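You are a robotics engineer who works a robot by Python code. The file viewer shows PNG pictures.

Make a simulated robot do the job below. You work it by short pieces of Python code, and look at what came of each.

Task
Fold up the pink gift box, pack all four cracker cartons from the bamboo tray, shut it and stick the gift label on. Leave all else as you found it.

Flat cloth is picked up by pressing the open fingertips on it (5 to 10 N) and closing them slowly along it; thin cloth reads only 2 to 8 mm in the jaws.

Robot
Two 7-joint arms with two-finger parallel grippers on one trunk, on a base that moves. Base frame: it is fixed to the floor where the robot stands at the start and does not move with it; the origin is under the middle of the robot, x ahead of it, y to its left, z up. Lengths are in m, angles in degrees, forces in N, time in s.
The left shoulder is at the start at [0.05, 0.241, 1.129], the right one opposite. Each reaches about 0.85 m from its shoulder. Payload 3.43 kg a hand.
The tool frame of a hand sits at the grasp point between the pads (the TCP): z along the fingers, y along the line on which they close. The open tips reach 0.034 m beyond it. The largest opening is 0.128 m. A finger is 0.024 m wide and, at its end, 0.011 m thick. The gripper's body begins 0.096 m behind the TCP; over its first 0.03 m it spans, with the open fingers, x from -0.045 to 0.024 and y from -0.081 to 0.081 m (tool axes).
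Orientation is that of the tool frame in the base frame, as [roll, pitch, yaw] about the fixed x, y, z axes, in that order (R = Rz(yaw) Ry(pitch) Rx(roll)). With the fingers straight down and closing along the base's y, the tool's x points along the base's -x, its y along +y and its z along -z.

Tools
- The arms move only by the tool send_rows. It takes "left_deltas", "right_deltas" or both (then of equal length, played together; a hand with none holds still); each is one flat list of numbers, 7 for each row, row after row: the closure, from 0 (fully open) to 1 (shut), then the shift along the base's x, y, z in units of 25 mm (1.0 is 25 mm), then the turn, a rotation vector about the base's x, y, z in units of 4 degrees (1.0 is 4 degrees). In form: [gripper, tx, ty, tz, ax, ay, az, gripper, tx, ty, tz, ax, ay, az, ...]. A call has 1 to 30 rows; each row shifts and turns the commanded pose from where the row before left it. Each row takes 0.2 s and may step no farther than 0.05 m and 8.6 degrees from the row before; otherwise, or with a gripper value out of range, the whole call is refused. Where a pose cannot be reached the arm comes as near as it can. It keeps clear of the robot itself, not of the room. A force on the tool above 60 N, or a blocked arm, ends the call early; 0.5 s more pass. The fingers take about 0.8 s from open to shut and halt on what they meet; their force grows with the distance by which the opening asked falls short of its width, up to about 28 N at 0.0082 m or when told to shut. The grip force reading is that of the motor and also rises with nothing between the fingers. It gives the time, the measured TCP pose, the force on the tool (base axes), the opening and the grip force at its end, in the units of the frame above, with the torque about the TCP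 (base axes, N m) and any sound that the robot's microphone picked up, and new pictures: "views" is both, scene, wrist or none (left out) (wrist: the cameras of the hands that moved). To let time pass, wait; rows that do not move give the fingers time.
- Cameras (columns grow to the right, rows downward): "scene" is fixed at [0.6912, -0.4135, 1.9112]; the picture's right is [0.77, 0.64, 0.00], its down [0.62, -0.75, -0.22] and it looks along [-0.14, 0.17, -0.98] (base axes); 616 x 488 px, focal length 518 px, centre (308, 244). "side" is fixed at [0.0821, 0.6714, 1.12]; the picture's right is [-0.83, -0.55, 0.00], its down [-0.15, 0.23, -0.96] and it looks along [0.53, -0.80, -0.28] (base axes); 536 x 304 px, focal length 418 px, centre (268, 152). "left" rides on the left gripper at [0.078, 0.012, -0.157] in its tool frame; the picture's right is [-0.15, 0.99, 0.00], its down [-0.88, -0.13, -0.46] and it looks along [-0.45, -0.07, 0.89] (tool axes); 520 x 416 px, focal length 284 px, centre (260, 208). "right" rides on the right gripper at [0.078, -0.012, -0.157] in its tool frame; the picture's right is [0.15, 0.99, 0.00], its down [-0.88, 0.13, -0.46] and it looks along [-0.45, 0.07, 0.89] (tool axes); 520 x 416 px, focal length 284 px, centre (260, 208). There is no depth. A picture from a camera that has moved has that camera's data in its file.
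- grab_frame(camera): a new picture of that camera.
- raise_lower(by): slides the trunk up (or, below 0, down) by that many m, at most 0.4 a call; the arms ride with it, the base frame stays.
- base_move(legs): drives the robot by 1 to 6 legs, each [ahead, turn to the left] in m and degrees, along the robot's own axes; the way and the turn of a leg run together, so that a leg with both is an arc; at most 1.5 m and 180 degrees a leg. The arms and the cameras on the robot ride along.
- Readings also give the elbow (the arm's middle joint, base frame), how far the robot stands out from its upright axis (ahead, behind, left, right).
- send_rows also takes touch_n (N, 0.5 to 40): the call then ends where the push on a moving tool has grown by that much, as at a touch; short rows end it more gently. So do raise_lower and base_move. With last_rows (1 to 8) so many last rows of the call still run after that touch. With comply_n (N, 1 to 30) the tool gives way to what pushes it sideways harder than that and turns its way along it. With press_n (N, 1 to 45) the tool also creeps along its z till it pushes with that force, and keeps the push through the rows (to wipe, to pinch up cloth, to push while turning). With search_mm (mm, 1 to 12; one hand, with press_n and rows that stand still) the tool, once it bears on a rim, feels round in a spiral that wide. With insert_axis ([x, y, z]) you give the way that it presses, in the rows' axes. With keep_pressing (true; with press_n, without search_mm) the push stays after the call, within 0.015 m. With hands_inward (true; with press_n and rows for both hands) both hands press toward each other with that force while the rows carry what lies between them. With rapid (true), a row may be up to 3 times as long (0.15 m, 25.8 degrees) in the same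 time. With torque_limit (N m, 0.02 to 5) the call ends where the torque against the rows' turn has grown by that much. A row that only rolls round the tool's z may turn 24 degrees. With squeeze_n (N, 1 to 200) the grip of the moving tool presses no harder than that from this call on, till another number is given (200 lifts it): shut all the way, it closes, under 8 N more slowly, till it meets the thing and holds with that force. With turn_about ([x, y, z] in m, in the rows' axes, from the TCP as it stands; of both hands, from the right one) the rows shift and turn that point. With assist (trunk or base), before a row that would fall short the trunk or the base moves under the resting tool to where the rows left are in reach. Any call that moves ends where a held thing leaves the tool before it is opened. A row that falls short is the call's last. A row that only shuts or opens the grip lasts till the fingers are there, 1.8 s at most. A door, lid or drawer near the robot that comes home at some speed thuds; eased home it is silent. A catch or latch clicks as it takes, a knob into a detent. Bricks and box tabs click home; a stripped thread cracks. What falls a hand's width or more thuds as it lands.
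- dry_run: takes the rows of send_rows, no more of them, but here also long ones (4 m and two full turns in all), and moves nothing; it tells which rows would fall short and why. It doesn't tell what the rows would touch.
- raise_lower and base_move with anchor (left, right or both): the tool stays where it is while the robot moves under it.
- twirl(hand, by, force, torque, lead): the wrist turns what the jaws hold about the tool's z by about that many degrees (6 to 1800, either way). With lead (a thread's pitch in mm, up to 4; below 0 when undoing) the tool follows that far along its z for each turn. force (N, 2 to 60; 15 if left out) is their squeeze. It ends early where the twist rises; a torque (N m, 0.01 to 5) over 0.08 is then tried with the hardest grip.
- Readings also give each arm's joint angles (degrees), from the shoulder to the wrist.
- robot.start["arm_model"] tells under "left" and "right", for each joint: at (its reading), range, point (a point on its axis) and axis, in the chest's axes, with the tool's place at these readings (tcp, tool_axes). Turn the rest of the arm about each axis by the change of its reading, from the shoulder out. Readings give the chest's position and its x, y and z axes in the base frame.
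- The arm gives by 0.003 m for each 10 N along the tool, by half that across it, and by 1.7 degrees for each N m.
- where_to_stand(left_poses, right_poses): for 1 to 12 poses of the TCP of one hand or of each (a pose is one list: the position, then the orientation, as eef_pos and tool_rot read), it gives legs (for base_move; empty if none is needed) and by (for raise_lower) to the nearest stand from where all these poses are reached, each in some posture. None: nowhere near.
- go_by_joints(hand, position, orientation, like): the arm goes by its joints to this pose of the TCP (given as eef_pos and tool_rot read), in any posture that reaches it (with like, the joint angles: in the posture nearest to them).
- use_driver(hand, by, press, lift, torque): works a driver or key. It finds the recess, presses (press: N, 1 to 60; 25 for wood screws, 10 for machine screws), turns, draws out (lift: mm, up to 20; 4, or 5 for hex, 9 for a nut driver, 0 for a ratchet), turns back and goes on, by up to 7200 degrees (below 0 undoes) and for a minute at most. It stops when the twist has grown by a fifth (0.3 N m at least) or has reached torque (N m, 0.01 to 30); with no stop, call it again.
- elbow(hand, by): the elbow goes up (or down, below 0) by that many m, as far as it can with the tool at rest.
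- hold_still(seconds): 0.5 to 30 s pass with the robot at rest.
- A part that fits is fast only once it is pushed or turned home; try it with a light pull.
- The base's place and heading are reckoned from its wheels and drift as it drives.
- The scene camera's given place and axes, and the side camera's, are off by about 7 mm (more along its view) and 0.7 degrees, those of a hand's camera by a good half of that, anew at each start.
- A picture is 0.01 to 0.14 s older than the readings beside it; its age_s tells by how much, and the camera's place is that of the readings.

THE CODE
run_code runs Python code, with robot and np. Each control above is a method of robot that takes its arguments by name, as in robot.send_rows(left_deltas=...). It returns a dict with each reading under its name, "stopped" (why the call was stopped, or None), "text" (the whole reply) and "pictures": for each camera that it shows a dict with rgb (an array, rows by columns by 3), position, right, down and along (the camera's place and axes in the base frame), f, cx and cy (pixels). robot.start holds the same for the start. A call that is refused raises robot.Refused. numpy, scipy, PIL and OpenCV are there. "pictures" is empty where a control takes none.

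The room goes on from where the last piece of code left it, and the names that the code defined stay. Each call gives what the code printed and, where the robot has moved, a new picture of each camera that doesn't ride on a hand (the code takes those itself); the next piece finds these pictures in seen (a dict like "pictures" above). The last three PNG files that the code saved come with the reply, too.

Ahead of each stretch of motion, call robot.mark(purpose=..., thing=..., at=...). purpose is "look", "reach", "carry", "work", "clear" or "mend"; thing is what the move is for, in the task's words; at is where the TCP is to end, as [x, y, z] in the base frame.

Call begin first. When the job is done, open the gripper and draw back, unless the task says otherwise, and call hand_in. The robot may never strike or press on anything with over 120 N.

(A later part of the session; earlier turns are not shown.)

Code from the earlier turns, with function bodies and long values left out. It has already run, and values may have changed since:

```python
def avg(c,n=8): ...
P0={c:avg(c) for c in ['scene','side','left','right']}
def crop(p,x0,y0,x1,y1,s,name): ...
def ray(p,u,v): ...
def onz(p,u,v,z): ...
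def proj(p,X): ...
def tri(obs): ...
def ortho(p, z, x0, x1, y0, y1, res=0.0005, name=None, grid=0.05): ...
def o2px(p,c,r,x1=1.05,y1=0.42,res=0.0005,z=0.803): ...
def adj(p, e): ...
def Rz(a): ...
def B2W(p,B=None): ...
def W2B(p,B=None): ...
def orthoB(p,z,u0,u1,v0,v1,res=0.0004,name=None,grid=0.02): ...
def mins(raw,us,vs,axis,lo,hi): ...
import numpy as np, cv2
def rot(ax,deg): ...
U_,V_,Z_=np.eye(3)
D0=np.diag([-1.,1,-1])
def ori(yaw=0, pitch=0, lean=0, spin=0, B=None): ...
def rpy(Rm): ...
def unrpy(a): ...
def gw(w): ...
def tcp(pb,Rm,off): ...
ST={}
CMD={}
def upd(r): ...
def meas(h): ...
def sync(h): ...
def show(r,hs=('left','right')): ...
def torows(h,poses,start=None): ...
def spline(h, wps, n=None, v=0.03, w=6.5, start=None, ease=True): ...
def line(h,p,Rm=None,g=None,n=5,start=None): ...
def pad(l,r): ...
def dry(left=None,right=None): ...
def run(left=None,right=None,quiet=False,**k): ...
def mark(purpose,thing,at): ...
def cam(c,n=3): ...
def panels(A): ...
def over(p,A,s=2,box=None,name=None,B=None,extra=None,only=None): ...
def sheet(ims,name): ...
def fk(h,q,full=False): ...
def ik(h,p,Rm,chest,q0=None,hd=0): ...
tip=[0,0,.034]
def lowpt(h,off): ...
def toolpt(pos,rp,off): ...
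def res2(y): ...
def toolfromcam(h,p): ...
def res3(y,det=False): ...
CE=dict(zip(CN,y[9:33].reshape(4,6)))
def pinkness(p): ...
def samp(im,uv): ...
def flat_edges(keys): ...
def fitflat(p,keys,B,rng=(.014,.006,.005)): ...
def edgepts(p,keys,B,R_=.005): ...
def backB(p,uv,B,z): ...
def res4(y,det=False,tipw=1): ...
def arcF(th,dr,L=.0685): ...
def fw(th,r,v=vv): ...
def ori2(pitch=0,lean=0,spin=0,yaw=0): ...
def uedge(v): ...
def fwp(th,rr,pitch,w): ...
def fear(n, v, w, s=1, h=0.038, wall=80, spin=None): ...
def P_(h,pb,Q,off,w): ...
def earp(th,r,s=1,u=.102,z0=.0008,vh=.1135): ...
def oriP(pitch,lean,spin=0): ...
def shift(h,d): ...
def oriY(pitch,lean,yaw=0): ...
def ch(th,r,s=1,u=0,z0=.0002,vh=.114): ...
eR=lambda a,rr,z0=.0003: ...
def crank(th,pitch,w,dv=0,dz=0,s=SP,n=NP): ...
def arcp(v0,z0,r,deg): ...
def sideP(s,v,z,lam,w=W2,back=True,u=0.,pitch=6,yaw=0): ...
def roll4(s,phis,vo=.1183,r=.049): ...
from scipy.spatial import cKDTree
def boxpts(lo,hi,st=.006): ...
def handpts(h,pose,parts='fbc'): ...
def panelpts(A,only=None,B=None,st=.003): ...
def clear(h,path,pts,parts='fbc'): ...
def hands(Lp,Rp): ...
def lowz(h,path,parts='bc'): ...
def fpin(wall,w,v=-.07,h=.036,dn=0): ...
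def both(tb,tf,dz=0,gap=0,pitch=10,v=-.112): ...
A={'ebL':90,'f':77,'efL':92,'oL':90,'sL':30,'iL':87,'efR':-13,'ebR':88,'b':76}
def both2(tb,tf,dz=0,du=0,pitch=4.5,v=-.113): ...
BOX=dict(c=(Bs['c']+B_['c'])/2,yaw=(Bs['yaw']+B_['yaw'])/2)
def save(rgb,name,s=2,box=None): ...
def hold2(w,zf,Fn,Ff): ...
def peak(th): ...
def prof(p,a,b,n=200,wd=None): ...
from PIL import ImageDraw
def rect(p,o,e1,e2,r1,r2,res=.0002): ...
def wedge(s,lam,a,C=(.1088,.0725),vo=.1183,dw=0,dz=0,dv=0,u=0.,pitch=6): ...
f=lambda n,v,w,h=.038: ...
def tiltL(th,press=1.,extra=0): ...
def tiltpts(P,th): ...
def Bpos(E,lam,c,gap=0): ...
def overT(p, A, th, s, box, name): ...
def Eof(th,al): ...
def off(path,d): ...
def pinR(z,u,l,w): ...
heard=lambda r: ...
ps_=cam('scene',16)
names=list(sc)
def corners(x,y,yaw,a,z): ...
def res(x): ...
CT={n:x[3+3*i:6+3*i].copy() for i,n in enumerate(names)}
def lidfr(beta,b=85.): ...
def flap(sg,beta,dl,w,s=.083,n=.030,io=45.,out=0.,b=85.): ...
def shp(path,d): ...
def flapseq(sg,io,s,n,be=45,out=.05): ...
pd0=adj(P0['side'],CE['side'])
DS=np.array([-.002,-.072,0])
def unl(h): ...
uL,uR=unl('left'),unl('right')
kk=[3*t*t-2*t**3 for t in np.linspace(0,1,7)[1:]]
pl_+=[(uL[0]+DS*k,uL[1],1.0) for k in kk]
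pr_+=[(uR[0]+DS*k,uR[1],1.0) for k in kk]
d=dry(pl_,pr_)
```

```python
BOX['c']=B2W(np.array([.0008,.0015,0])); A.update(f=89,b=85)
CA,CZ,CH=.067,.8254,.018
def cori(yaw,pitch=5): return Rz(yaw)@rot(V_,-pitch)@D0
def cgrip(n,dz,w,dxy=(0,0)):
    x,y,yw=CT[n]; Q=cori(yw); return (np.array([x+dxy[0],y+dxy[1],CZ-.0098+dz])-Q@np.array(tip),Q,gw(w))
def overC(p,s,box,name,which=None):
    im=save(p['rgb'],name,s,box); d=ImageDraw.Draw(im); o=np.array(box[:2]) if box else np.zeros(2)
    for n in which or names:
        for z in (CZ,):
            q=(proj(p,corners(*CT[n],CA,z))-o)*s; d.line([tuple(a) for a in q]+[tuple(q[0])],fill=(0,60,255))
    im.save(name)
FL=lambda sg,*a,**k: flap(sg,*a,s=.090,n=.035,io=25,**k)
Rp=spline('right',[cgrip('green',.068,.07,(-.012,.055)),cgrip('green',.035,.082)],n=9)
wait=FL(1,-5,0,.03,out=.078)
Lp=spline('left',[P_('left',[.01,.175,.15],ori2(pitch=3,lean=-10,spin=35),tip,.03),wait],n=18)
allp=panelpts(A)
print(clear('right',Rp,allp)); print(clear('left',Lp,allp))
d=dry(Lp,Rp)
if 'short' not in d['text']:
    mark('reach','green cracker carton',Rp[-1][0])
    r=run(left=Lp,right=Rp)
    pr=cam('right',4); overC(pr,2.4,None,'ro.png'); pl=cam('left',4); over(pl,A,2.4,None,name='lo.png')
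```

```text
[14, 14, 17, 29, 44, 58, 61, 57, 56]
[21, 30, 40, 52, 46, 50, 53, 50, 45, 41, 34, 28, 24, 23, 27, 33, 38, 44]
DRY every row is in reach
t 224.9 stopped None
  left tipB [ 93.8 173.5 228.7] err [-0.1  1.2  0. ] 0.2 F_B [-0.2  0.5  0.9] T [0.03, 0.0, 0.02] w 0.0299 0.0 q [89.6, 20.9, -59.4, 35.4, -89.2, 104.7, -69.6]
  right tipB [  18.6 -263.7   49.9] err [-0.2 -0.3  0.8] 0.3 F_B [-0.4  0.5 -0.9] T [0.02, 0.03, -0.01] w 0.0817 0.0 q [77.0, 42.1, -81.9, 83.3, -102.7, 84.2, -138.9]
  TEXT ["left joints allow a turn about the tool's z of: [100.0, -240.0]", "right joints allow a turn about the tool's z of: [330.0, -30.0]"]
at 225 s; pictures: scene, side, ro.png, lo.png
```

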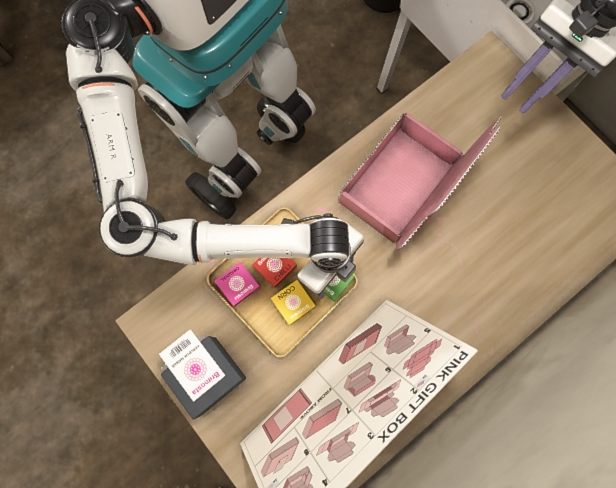

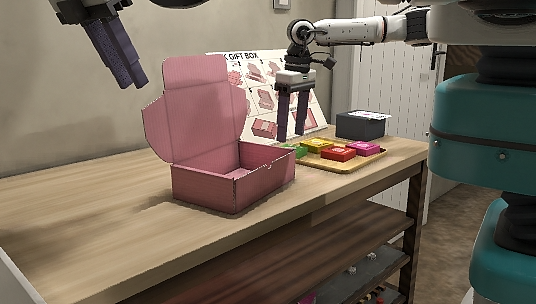

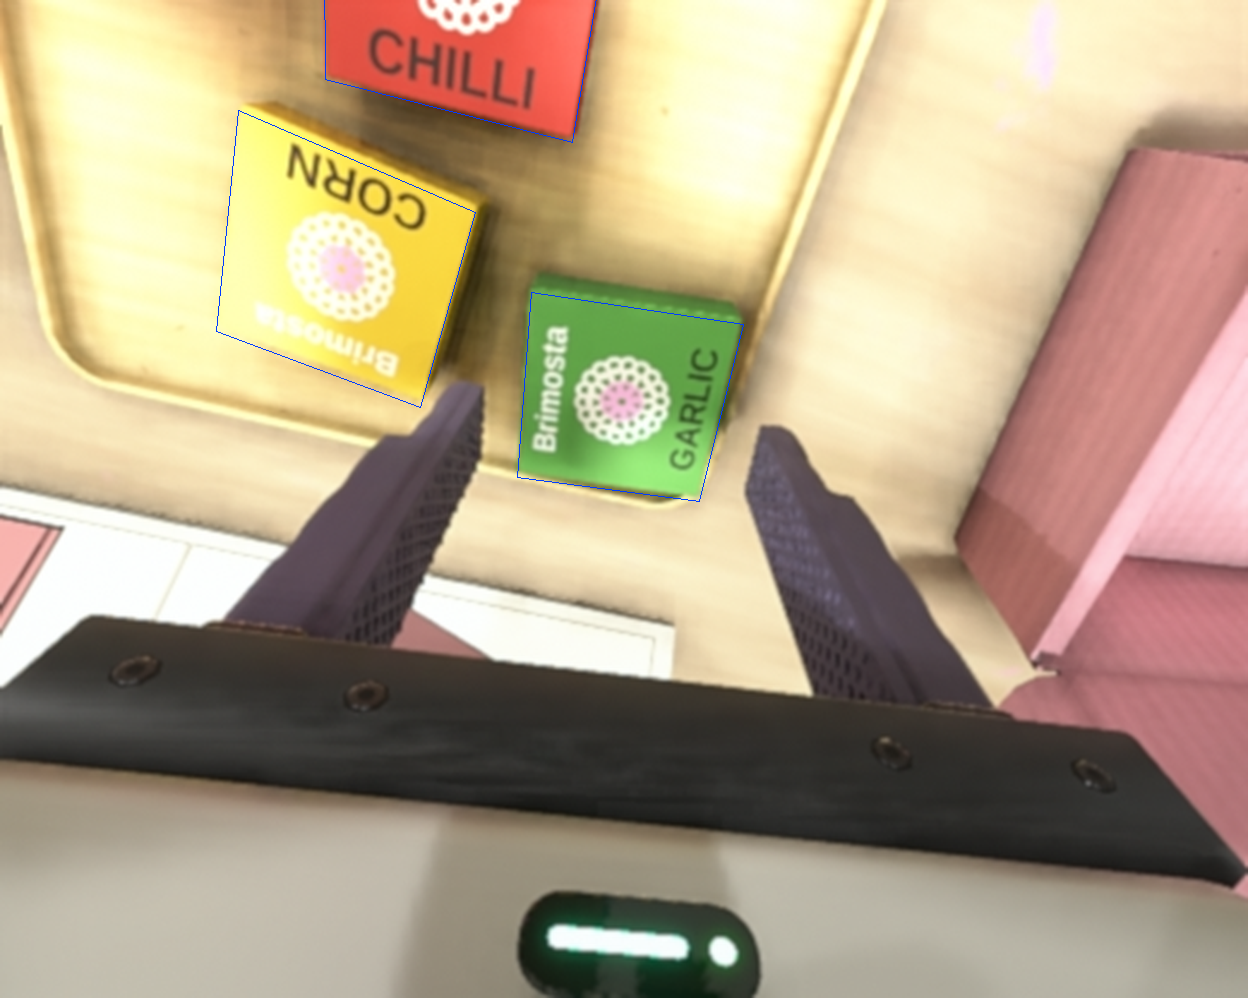

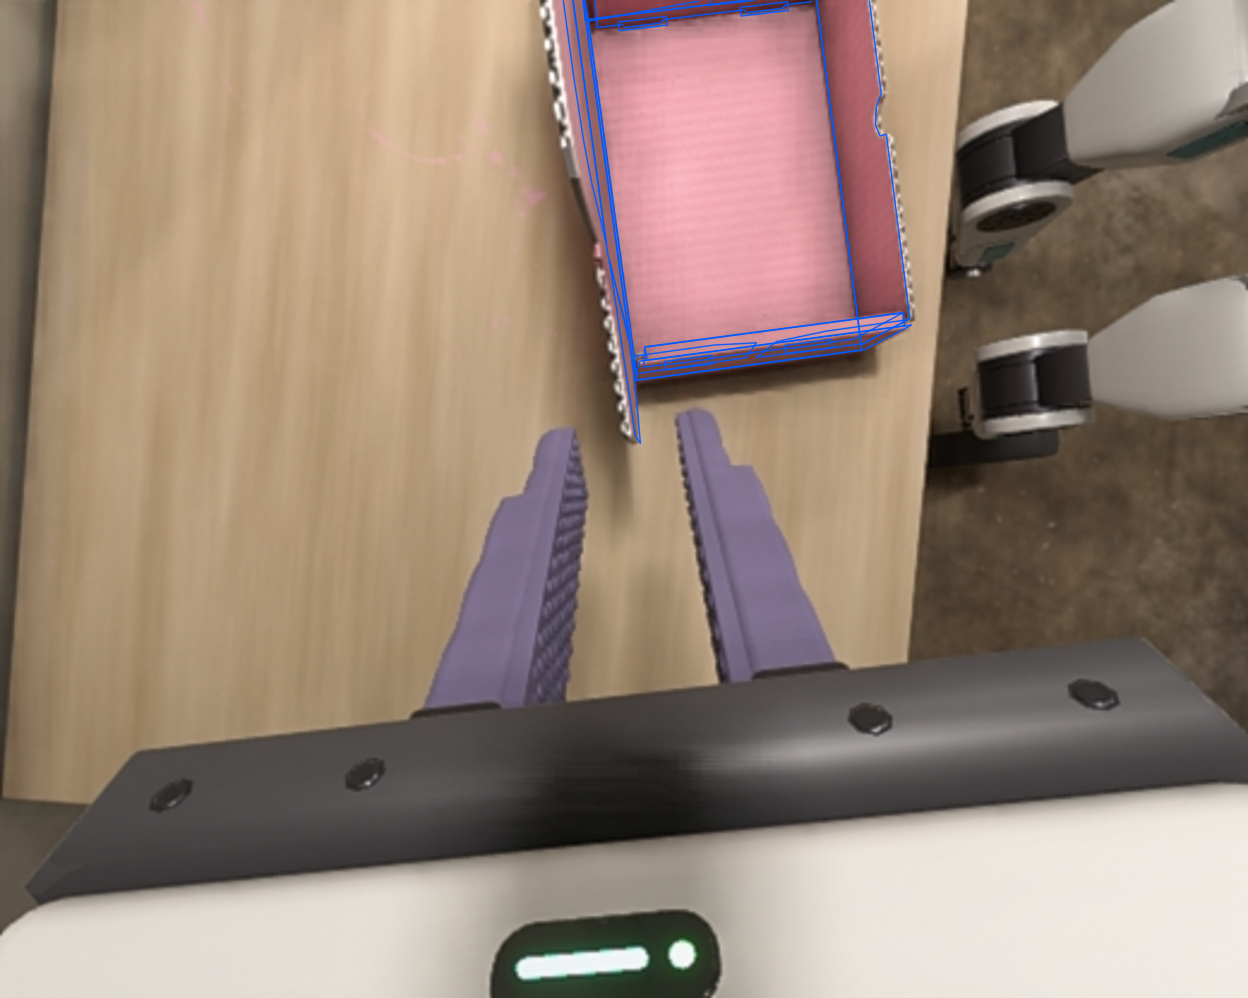

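```python
UC=.006
def cplace(v,lev,dz,w,du=0,dv=0):
    Q=cori(BOX['yaw']); return (B2W(np.array([UC+du,v+dv,.002+lev*CH+(CH-.0098)+dz]))-Q@np.array(tip),Q,gw(w))
def cartpts(pose):
    p,Q,g=pose; c=p+Q@np.array(tip); yw=np.arctan2(Q[1,1],Q[0,1])-np.pi/2
    return boxpts([-.0335,-.0335,-.0082],[.0335,.0335,.0098],.005)@Rz(yw).T+c
WG=.063
def carry(n,v,lev,start):
    top=.096-(.002+lev*CH+CH-.0098)
    g=cgrip(n,0,WG); q=cplace(v,lev,top,WG); a=cgrip(n,.045,WG,(-.003,.006))
    mid=(np.r_[.35*g[0][0]+.65*q[0][0]-.005,BOX['c'][1]-.165,q[0][2]-.001],q[1],q[2])
    return spline('right',[a,mid,cplace(v,lev,top+.002,WG,dv=-.035 if v>0 else -.022),cplace(v,lev,top-.035,WG),cplace(v,lev,.008,WG),cplace(v,lev,.0003,WG)],v=.034,start=start)
def chk(path,held):
    T=cKDTree(panelpts(A)); out=[clear('right',path,panelpts(A))]
    if held: out.append([int(T.query(cartpts(p))[0].min()*1000) for p in path])
    out.append(min(hands([CMD['left']],path))); return out
dn=[cgrip('green',z,.080) for z in (.022,.009,.002,0)]
cl=[cgrip('green',0,WG)]*3
ca=carry('green',.044,0,cl[-1])
print(len(ca),chk(ca,True))
d=dry(None,dn+cl+ca)
if 'short' not in d['text']:
    mark('reach','green cracker carton',dn[-1][0])
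    r=run(right=dn+cl)
    print(ST['right_finger_force'],ST['right_grip_width'])
```

```text
16 [[56, 58, 62, 64, 38, 25, 28, 29, 27, 43, 51, 51, 27, 19, 16, 8], [104, 91, 78, 58, 42, 20, 19, 19, 23, 42, 42, 41, 35, 31, 18, 1], 63]
DRY every row is in reach
t 227.0 stopped None
  right tipB [  19.2 -263.9   16.6] err [ 0.5 -0.5  2.5] 0.3 F_B [-0.9 -0.3  0.4] T [0.01, 0.02, -0.02] w 0.0667 10.8 q [73.8, 41.1, -83.2, 81.3, -104.5, 80.4, -139.3]
  TEXT ["right joints allow a turn about the tool's z of: [320.0, -30.0]"]
10.8 0.0667
at 227 s; pictures: scene, side
```

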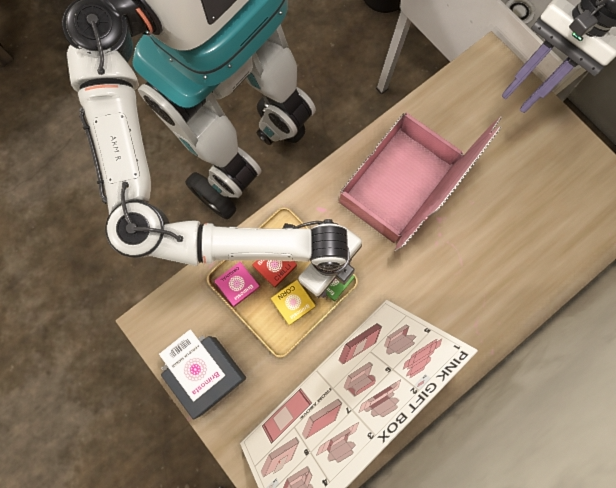

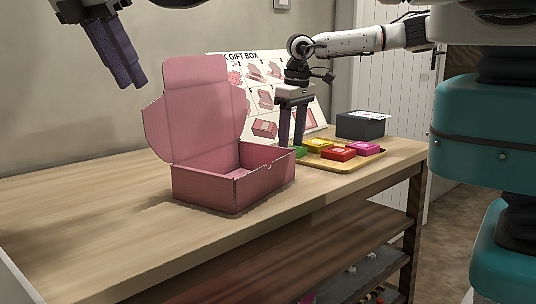

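```python
mark('carry','green cracker carton',ca[-1][0])
r=run(right=ca); print(heard(r))
pr=cam('right',3); over(pr,A,2,None,name='ro.png');
```

```text
t 230.7 stopped None
  right tipB [ 6.2 42.8 14.4] err [ 0.3 -1.2  3.9] 0.2 F_B [ 0.3 -1.5  6. ] T [-0.04, 0.1, 0.02] w 0.0667 11.3 q [76.4, -3.9, -88.2, 57.4, -107.1, 82.5, -119.1]
  TEXT ["right joints allow a turn about the tool's z of: [300.0, -50.0]"]
[]
at 231 s; pictures: scene, side, ro.png
```

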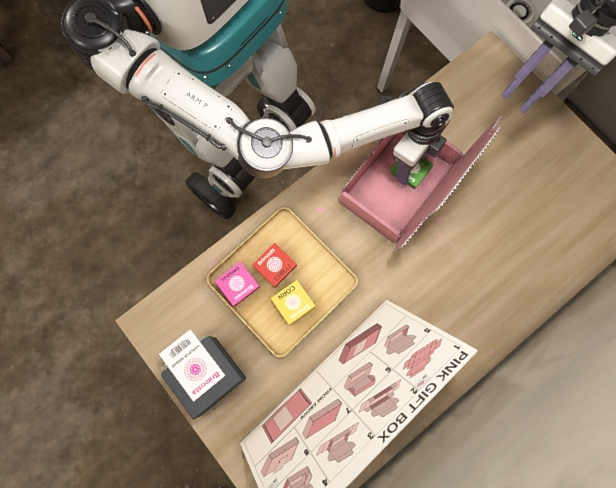

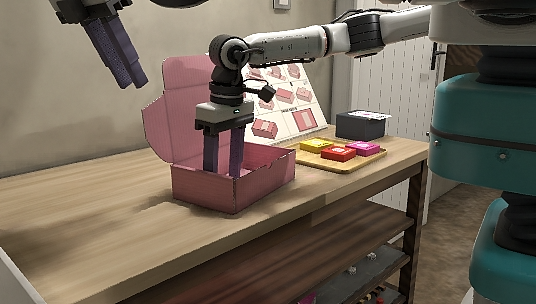

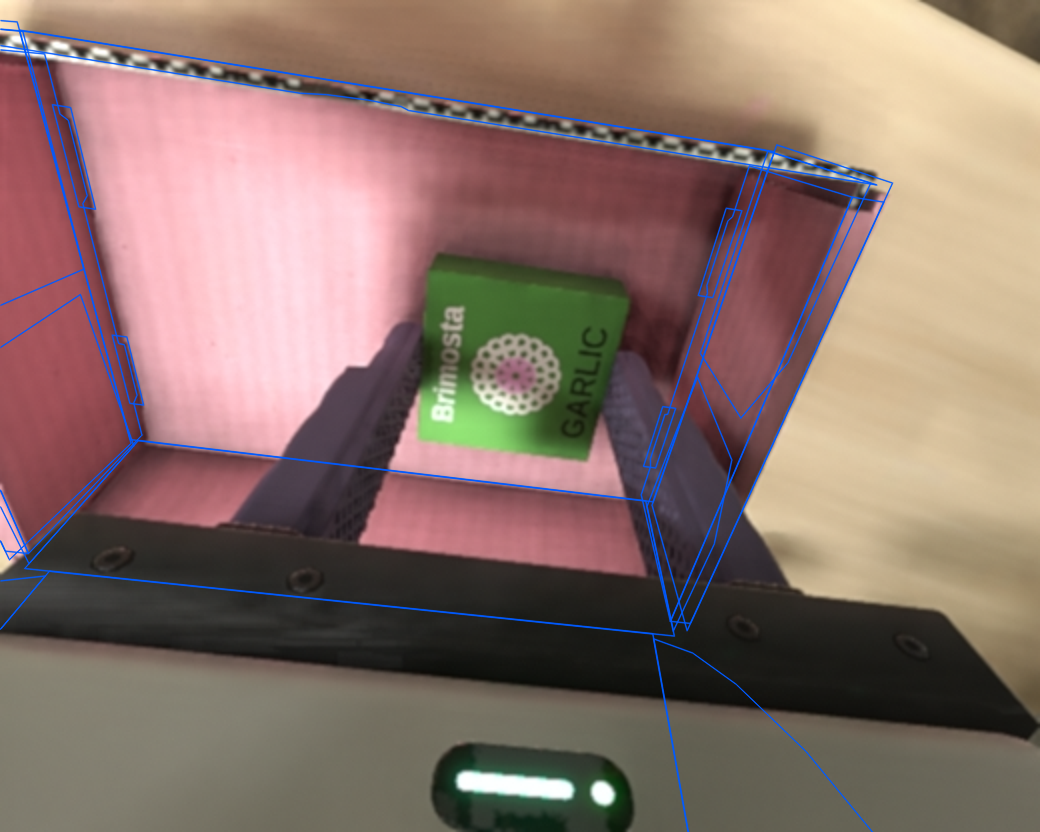

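```python
CH=.0193; HANG=[.012]
def cplace(v,lev,dz,w,du=0,dv=0):
    Q=cori(BOX['yaw']); return (B2W(np.array([UC+du,v+dv,.0022+lev*CH+HANG[0]-.0008+dz]))-Q@np.array(tip),Q,gw(w))
def carry(n,v,lev,start):
    top=.099-(.0014+lev*CH+HANG[0])
    g=start; q=cplace(v,lev,top,WG); a=(g[0]+[0,.006,.046],g[1],g[2])
    mid=(np.r_[.3*g[0][0]+.7*q[0][0]-.005,BOX['c'][1]-.168,q[0][2]-.001],q[1],q[2])
    return spline('right',[a,mid,cplace(v,lev,top+.002,WG,dv=-.035 if v>0 else -.016),cplace(v,lev,top-.033,WG),cplace(v,lev,.008,WG),cplace(v,lev,0,WG)],v=.034,start=start)
def fetch(v,lev,n,wo=.080,dz=0,dxy=(0,0),wr=.076):
    top=.090-(.0014+lev*CH+HANG[0])
    op=[cplace(v,lev,.002,wr),cplace(v,lev,.003,wr)]
    hv=cgrip(n,.04+dz,wo,dxy); q=cplace(v,lev,top,wo,dv=-.012 if v>0 else -.006)
    mid=(np.r_[.5*hv[0][0]+.5*q[0][0],BOX['c'][1]-.175,q[0][2]+.001],q[1],q[2])
    pa=spline('right',[cplace(v,lev,top-.035,wr),q,mid,hv,cgrip(n,.008+dz,wo,dxy),cgrip(n,dz,wo,dxy)],v=.036,start=op[-1])
    return op,pa,[cgrip(n,dz,WG,dxy)]*3
def pick(v,lev,n,prev,**k):
    op,pa,cl=fetch(v,lev,n,**k); print(len(pa),chk(pa,False))
    if 'short' in dry(None,op+pa)['text']: return False
    mark('clear',prev+' cracker carton',pa[3][0]); run(right=op,quiet=True)
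    mark('reach',n+' cracker carton',pa[-1][0]); r=run(right=pa+cl); print(heard(r))
    HANG[0]=lowpt('right',tip)[2]/1000-.0046
    return .064<ST['right_grip_width']<.069 and ST['right_finger_force']>6
def place(n,v,lev):
    ca=carry(n,v,lev,CMD['right']); print(len(ca),chk(ca,True))
    if 'short' in dry(None,ca)['text']: return
    mark('carry',n+' cracker carton',ca[-1][0]); r=run(right=ca); print(heard(r))
if pick(.044,0,'yellow','green',dz=-.003):
    place('yellow',-.044,0)
pr=cam('right',3); over(pr,A,2,None,name='ro.png');
```

```text
18 [[9, 15, 30, 43, 52, 31, 21, 38, 21, 24, 52, 83, 95, 113, 128, 134, 133, 133], 63]
DRY every row is in reach
t 236.7 stopped None
  right tipB [ -13.3 -354.3   13.3] err [0.9 0.1 2.2] 0.5 F_B [ 0.2 -0.1  0.6] T [0.0, -0.01, -0.03] w 0.0668 13.3 q [71.5, 54.4, -82.0, 86.7, -103.6, 78.9, -132.7]
  TEXT ["right joints allow a turn about the tool's z of: [310.0, -40.0]"]
[]
17 [[132, 130, 125, 113, 98, 86, 77, 47, 29, 30, 35, 31, 31, 21, 17, 16, 8], [195, 185, 174, 156, 130, 102, 75, 50, 26, 22, 23, 23, 29, 30, 31, 17, 1], 135]
DRY every row is in reach
t 240.4 stopped None
  right tipB [  7.7 -44.1  12.1] err [ 1.8 -0.2  2. ] 0.4 F_B [-0.  -0.6  0.5] T [-0.07, 0.07, 0.01] w 0.0668 13.2 q [74.9, 12.1, -86.4, 72.8, -108.2, 83.2, -120.4]
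  TEXT ["right joints allow a turn about the tool's z of: [320.0, -50.0]"]
[]
at 240 s; pictures: scene, side, ro.png
```

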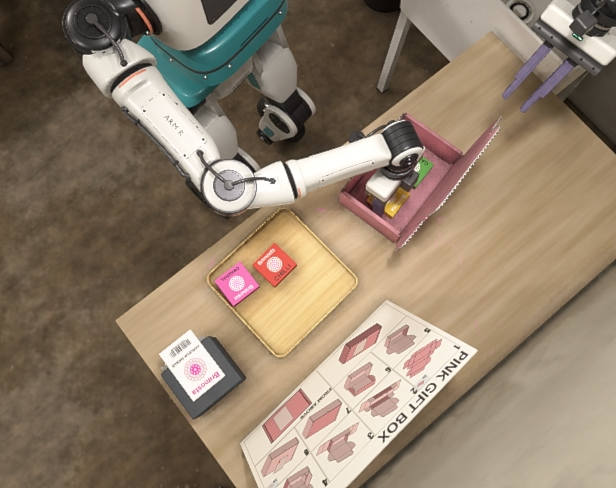

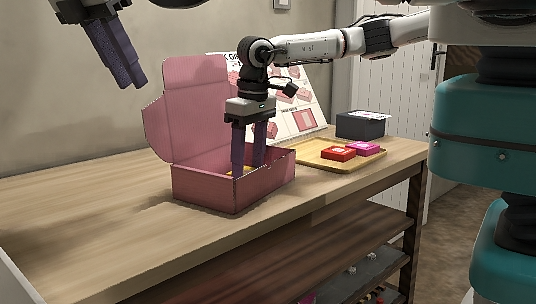

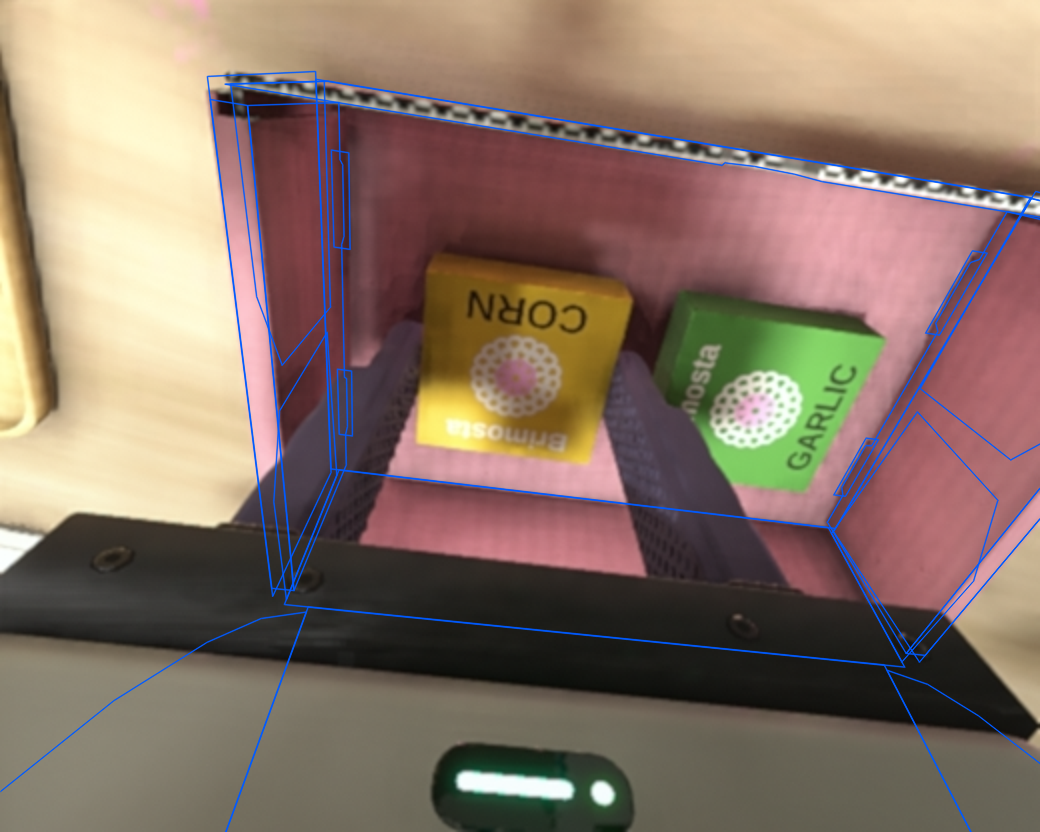

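```python
def fetch(v,lev,n,wo=.080,dz=0,dxy=(0,0),wr=.076):
    top=.090-(.0014+lev*CH+HANG[0])
    z0=.002 if ST['right_contact_force'][2]>3 else -.001
    op=[cplace(v,lev,z0,wr),cplace(v,lev,z0,wr)]
    hv=cgrip(n,.04+dz,wo,dxy); q=cplace(v,lev,top,wo,dv=-.012 if v>0 else -.004)
    mid=(np.r_[.5*hv[0][0]+.5*q[0][0],BOX['c'][1]-.175,q[0][2]+.001],q[1],q[2])
    pa=spline('right',[cplace(v,lev,top-.035,wr),q,mid,hv,cgrip(n,.010+dz,wo,dxy),cgrip(n,dz,wo,dxy)],v=.034,start=op[-1])
    return op,pa,[cgrip(n,dz,WG,dxy)]*3
if pick(-.044,0,'red','yellow',dz=-.002,wo=.077,dxy=(.002,.0008)):
    UC=.008
    place('red',.044,1)
pr=cam('right',3); over(pr,A,2,None,name='ro.png');
```

```text
16 [[9, 13, 16, 22, 20, 28, 27, 21, 34, 63, 96, 122, 139, 145, 144, 139], 135]
DRY every row is in reach
t 245.8 stopped None
  right tipB [ -92.9 -316.2   12.9] err [ 0.6 -0.9  0.8] 0.2 F_B [0.  0.8 0. ] T [0.0, -0.02, -0.01] w 0.0669 11.3 q [68.9, 62.9, -83.2, 108.9, -106.8, 78.4, -128.2]
  TEXT ["right joints allow a turn about the tool's z of: [300.0, -40.0]"]
[]
18 [[150, 147, 141, 126, 102, 73, 46, 29, 29, 36, 30, 37, 52, 49, 42, 22, 17, 16], [165, 161, 153, 135, 110, 80, 50, 27, 21, 22, 23, 38, 42, 40, 39, 31, 31, 20], 61]
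DRY every row is in reach
t 249.8 stopped None
  right tipB [ 9.5 43.7 33.4] err [ 1.4 -0.5  4.4] 0.5 F_B [-0.4 -0.7  3.5] T [-0.08, 0.06, 0.0] w 0.0669 11.8 q [78.3, -3.4, -87.1, 58.6, -106.1, 84.2, -119.2]
  TEXT ["right joints allow a turn about the tool's z of: [300.0, -50.0]"]
[]
at 250 s; pictures: scene, side, ro.png
```

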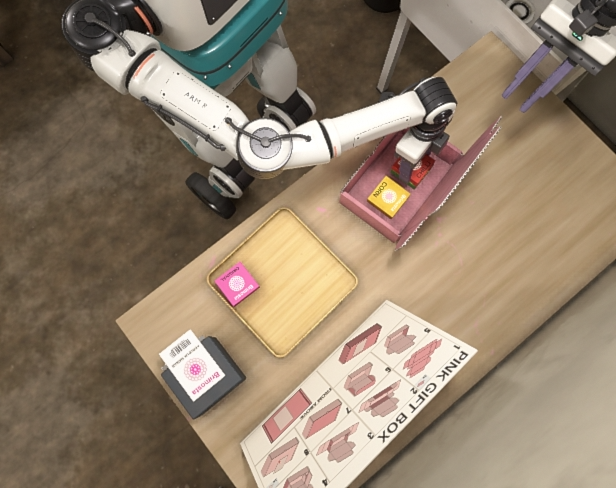

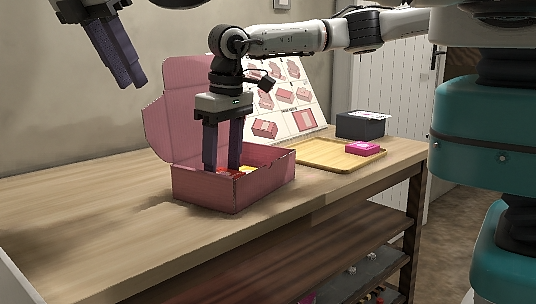

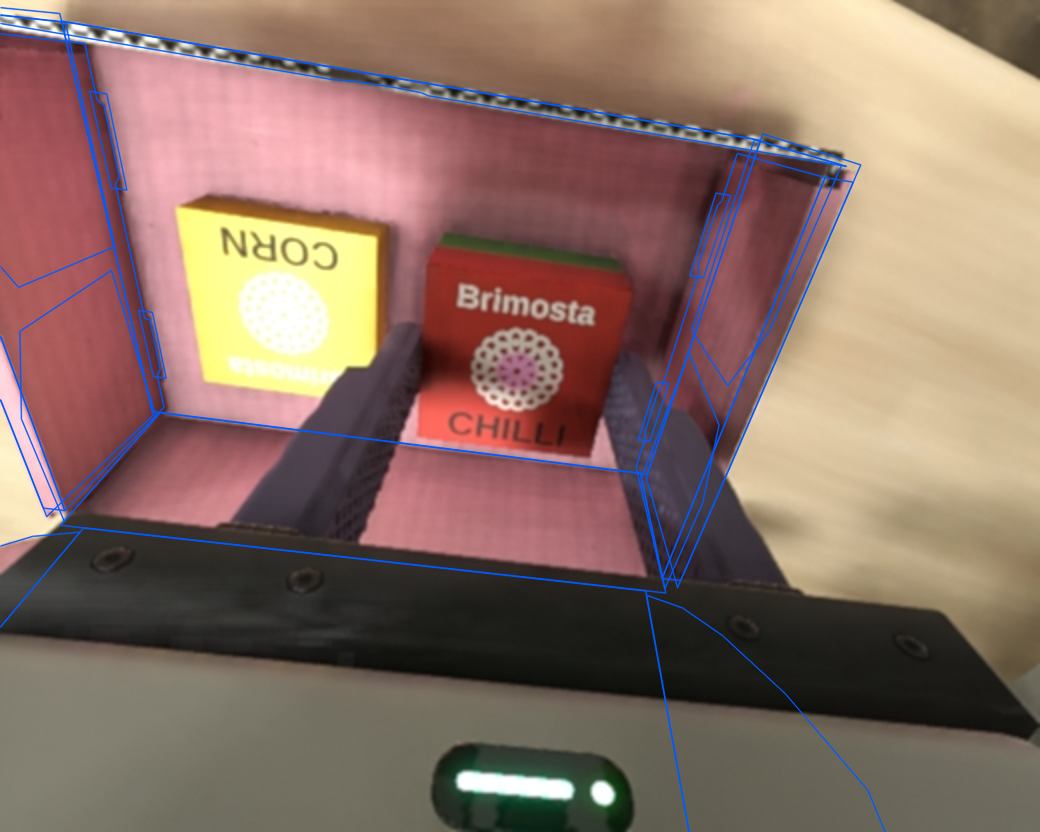

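```python
if pick(.044,1,'magenta','red',dz=.001,wo=.079):
    UC=.006; HANG[0]+=.001
    place('magenta',-.044,1)
pr=cam('right',3); over(pr,A,2,None,name='ro.png'); pl=cam('left',6); over(pl,A,4,(200,0,400,200),name='lo.png');
```

```text
21 [[13, 19, 34, 47, 57, 34, 21, 26, 27, 21, 30, 59, 95, 132, 165, 192, 213, 226, 230, 226, 218], 62]
DRY every row is in reach
t 256.5 stopped None
  right tipB [-130.8 -396.5   16.8] err [0.8 0.6 1.7] 0.1 F_B [0.4 0.2 1.1] T [0.03, 0.04, 0.03] w 0.0666 10.9 q [66.1, 77.2, -81.8, 111.9, -104.3, 74.6, -131.9]
  TEXT ["right joints allow a turn about the tool's z of: [300.0, -40.0]"]
[]
18 [[226, 233, 227, 213, 192, 165, 133, 98, 65, 38, 28, 32, 33, 31, 31, 21, 19, 16], [251, 247, 240, 225, 203, 174, 141, 105, 71, 41, 22, 22, 23, 24, 29, 30, 31, 24], 135]
DRY every row is in reach
t 260.7 stopped None
  right tipB [  6.9 -43.9  36.2] err [ 0.9 -0.1  2.3] 0.4 F_B [-0.7 -1.2  3.8] T [-0.04, 0.02, -0.07] w 0.0666 11.1 q [76.8, 12.5, -85.0, 74.2, -107.0, 85.8, -119.9]
  TEXT ["right joints allow a turn about the tool's z of: [320.0, -50.0]"]
[]
at 261 s; pictures: scene, side, ro.png, lo.png
```

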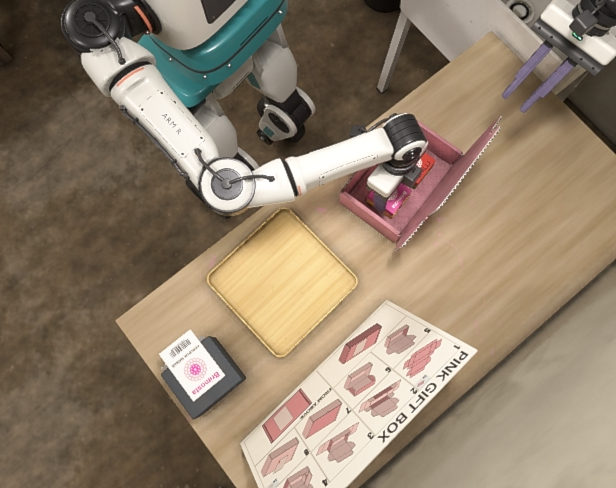

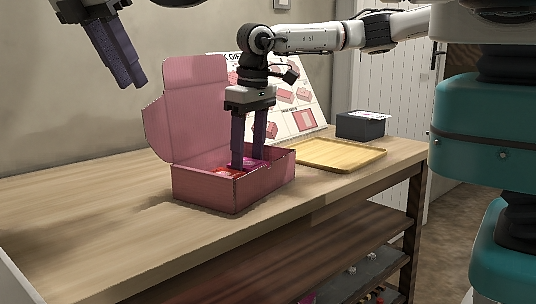

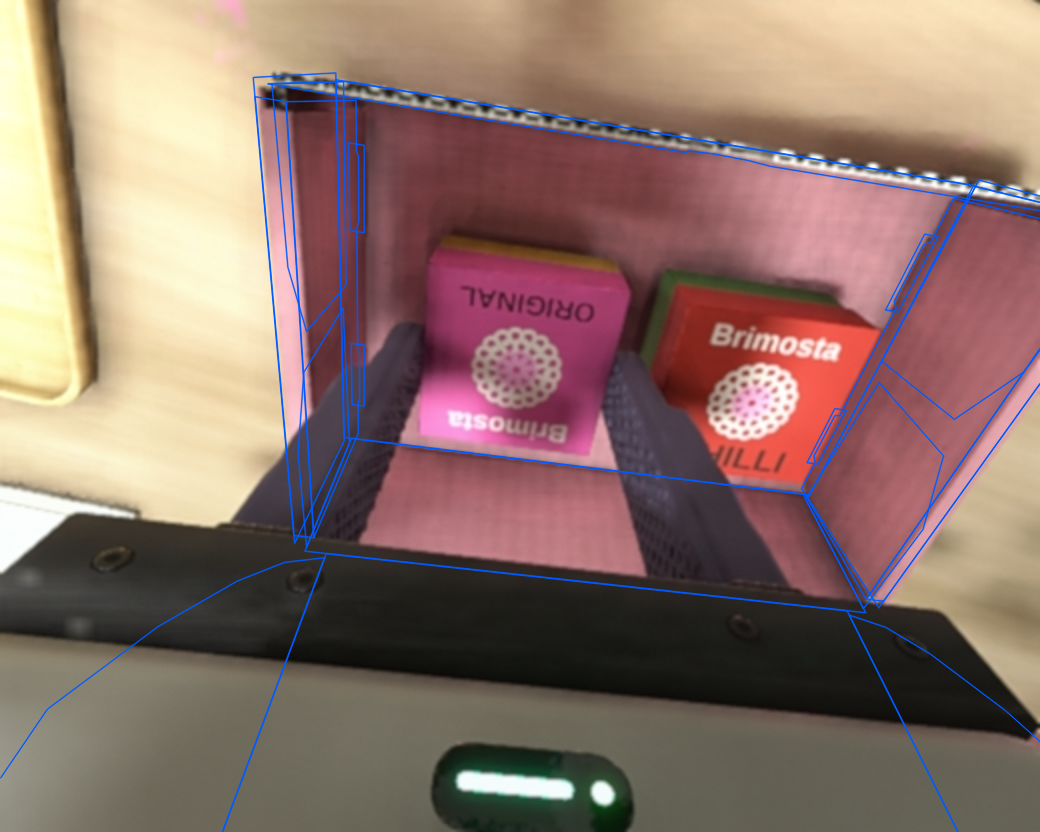

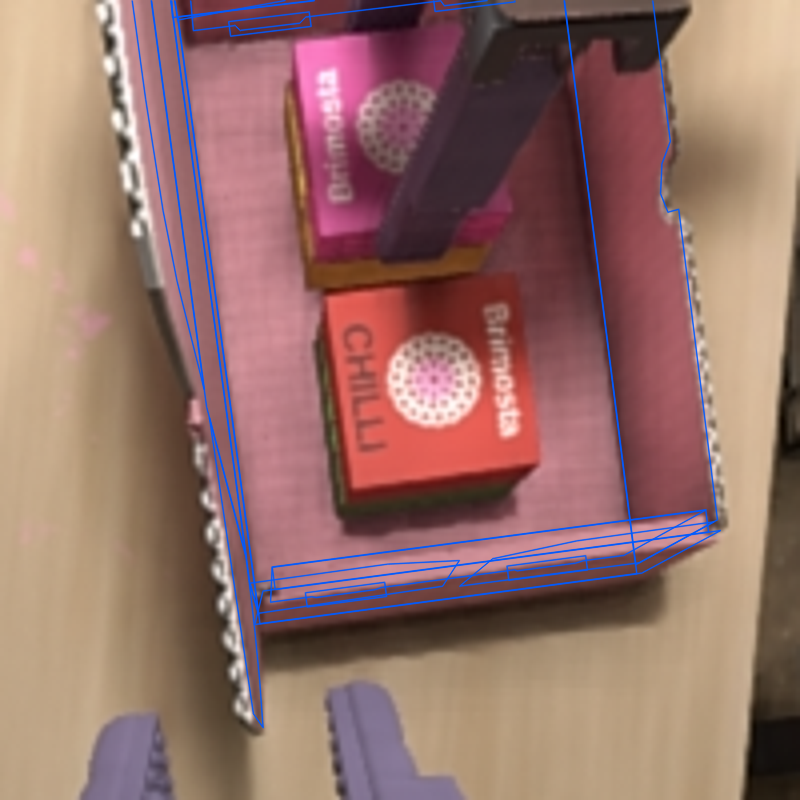

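```python
A.update(b=84.5); BW=84.5
def tuckp(p,w,beta,s=.128,n=.003,v=-.015,out=0.):
    H,sh,nh=lidfr(beta,BW); Q=ori2(pitch=p,spin=-90); z=np.array([np.sin(np.radians(p)),0,-np.cos(np.radians(p))])
    return (tcp(H+s*sh+n*nh+[0,v,0]-out*z,Q,[0,-w/2,.034]),Q,gw(w))
def tuckw(p,g,beta,s=.128,n=.003):
    H,sh,nh=lidfr(beta,BW); g=np.radians(g); y=np.array([np.cos(np.radians(p)),0,np.sin(np.radians(p))])
    return ((.1445-s)*sh-n*nh+.063*(sh*np.cos(g)+nh*np.sin(g)))@y+.001
op=[cplace(-.044,1,.001,.076)]*2
wp=[cplace(-.044,1,.025,.076),cplace(-.044,1,.06,.074,du=-.004),P_('right',[.005,-.035,.19],ori2(pitch=20,spin=-45),tip,.07),tuckp(35,.066,-5.5,out=.095,v=-.018),tuckp(35,.066,-5.5,out=.055)]
pa=spline('right',wp,start=op[-1],v=.036,w=7.5)
pin=[tuckp(35,.066,-5.5,out=o_) for o_ in(.036,.017,.004,0)]
fs=[(35,0,-5.5),(38,4,-3),(42,12,-.5),(47,23,1.5),(53,35,2),(60,48,2),(67,60,2),(74,71,2),(81,81,2),(88,89,2),(93,92,2)]
fo=[tuckp(p,tuckw(p,g,be),be) for p,g,be in fs]
print([round(tuckw(p,g,be),4) for p,g,be in fs])
allp=panelpts(A)
print(len(pa),clear('right',pa+pin,allp)); print(min(hands([CMD['left']],pa+pin+fo)))
print([clear('right',[x],panelpts(dict(A,l=be+5.5,t=g),['l','t','f','dR','dL']),'bc')[0] for x,(p,g,be) in zip(fo,fs)])
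dry(None,op+pa+pin+fo);
```

```text
[np.float64(0.0549), np.float64(0.052), np.float64(0.0463), np.float64(0.039), np.float64(0.0331), np.float64(0.0275), np.float64(0.0227), np.float64(0.0187), np.float64(0.0156), np.float64(0.0144), np.float64(0.0163)]
20 [15, 19, 34, 47, 59, 60, 57, 54, 52, 50, 48, 45, 40, 35, 32, 35, 38, 38, 26, 12, 12, 12, 5, 3]
106
[71, 69, 65, 62, 61, 61, 63, 64, 66, 58, 46]
DRY every row is in reach
at 261 s; pictures: scene, side
```

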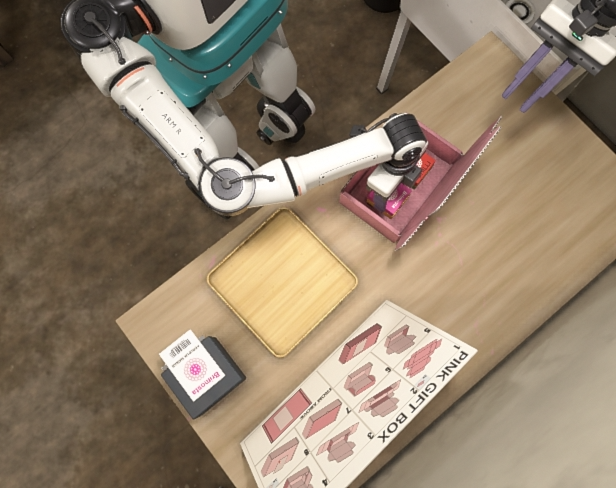

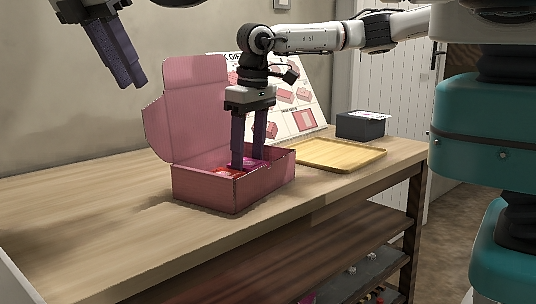

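```python
mark('clear','magenta cracker carton',pa[3][0]); run(right=op,quiet=True)
mark('reach','pink gift box tuck flap',pin[-1][0]); r=run(right=pa+pin[:2]); print(heard(r))
pr=cam('right',4); over(pr,A,2.4,None,name='ro.png'); pl=cam('left',4); over(pl,A,2.4,None,name='lo.png')
p2_=cam('side',6); over(p2_,A,5,(120,10,350,220),name='do.png');
```

```text
t 266.2 stopped None
  right tipB [107.9 -13.9 231.8] err [0.6 1.1 2.8] 0.3 F_B [ 0.2 -0.4 -0.2] T [-0.03, 0.0, 0.0] w 0.067 0.0 q [87.4, 9.1, -74.6, 80.0, -127.8, 89.7, -25.8]
  TEXT ["right joints allow a turn about the tool's z of: [220.0, -150.0]"]
[]
at 266 s; pictures: scene, side, ro.png, lo.png, do.png
```

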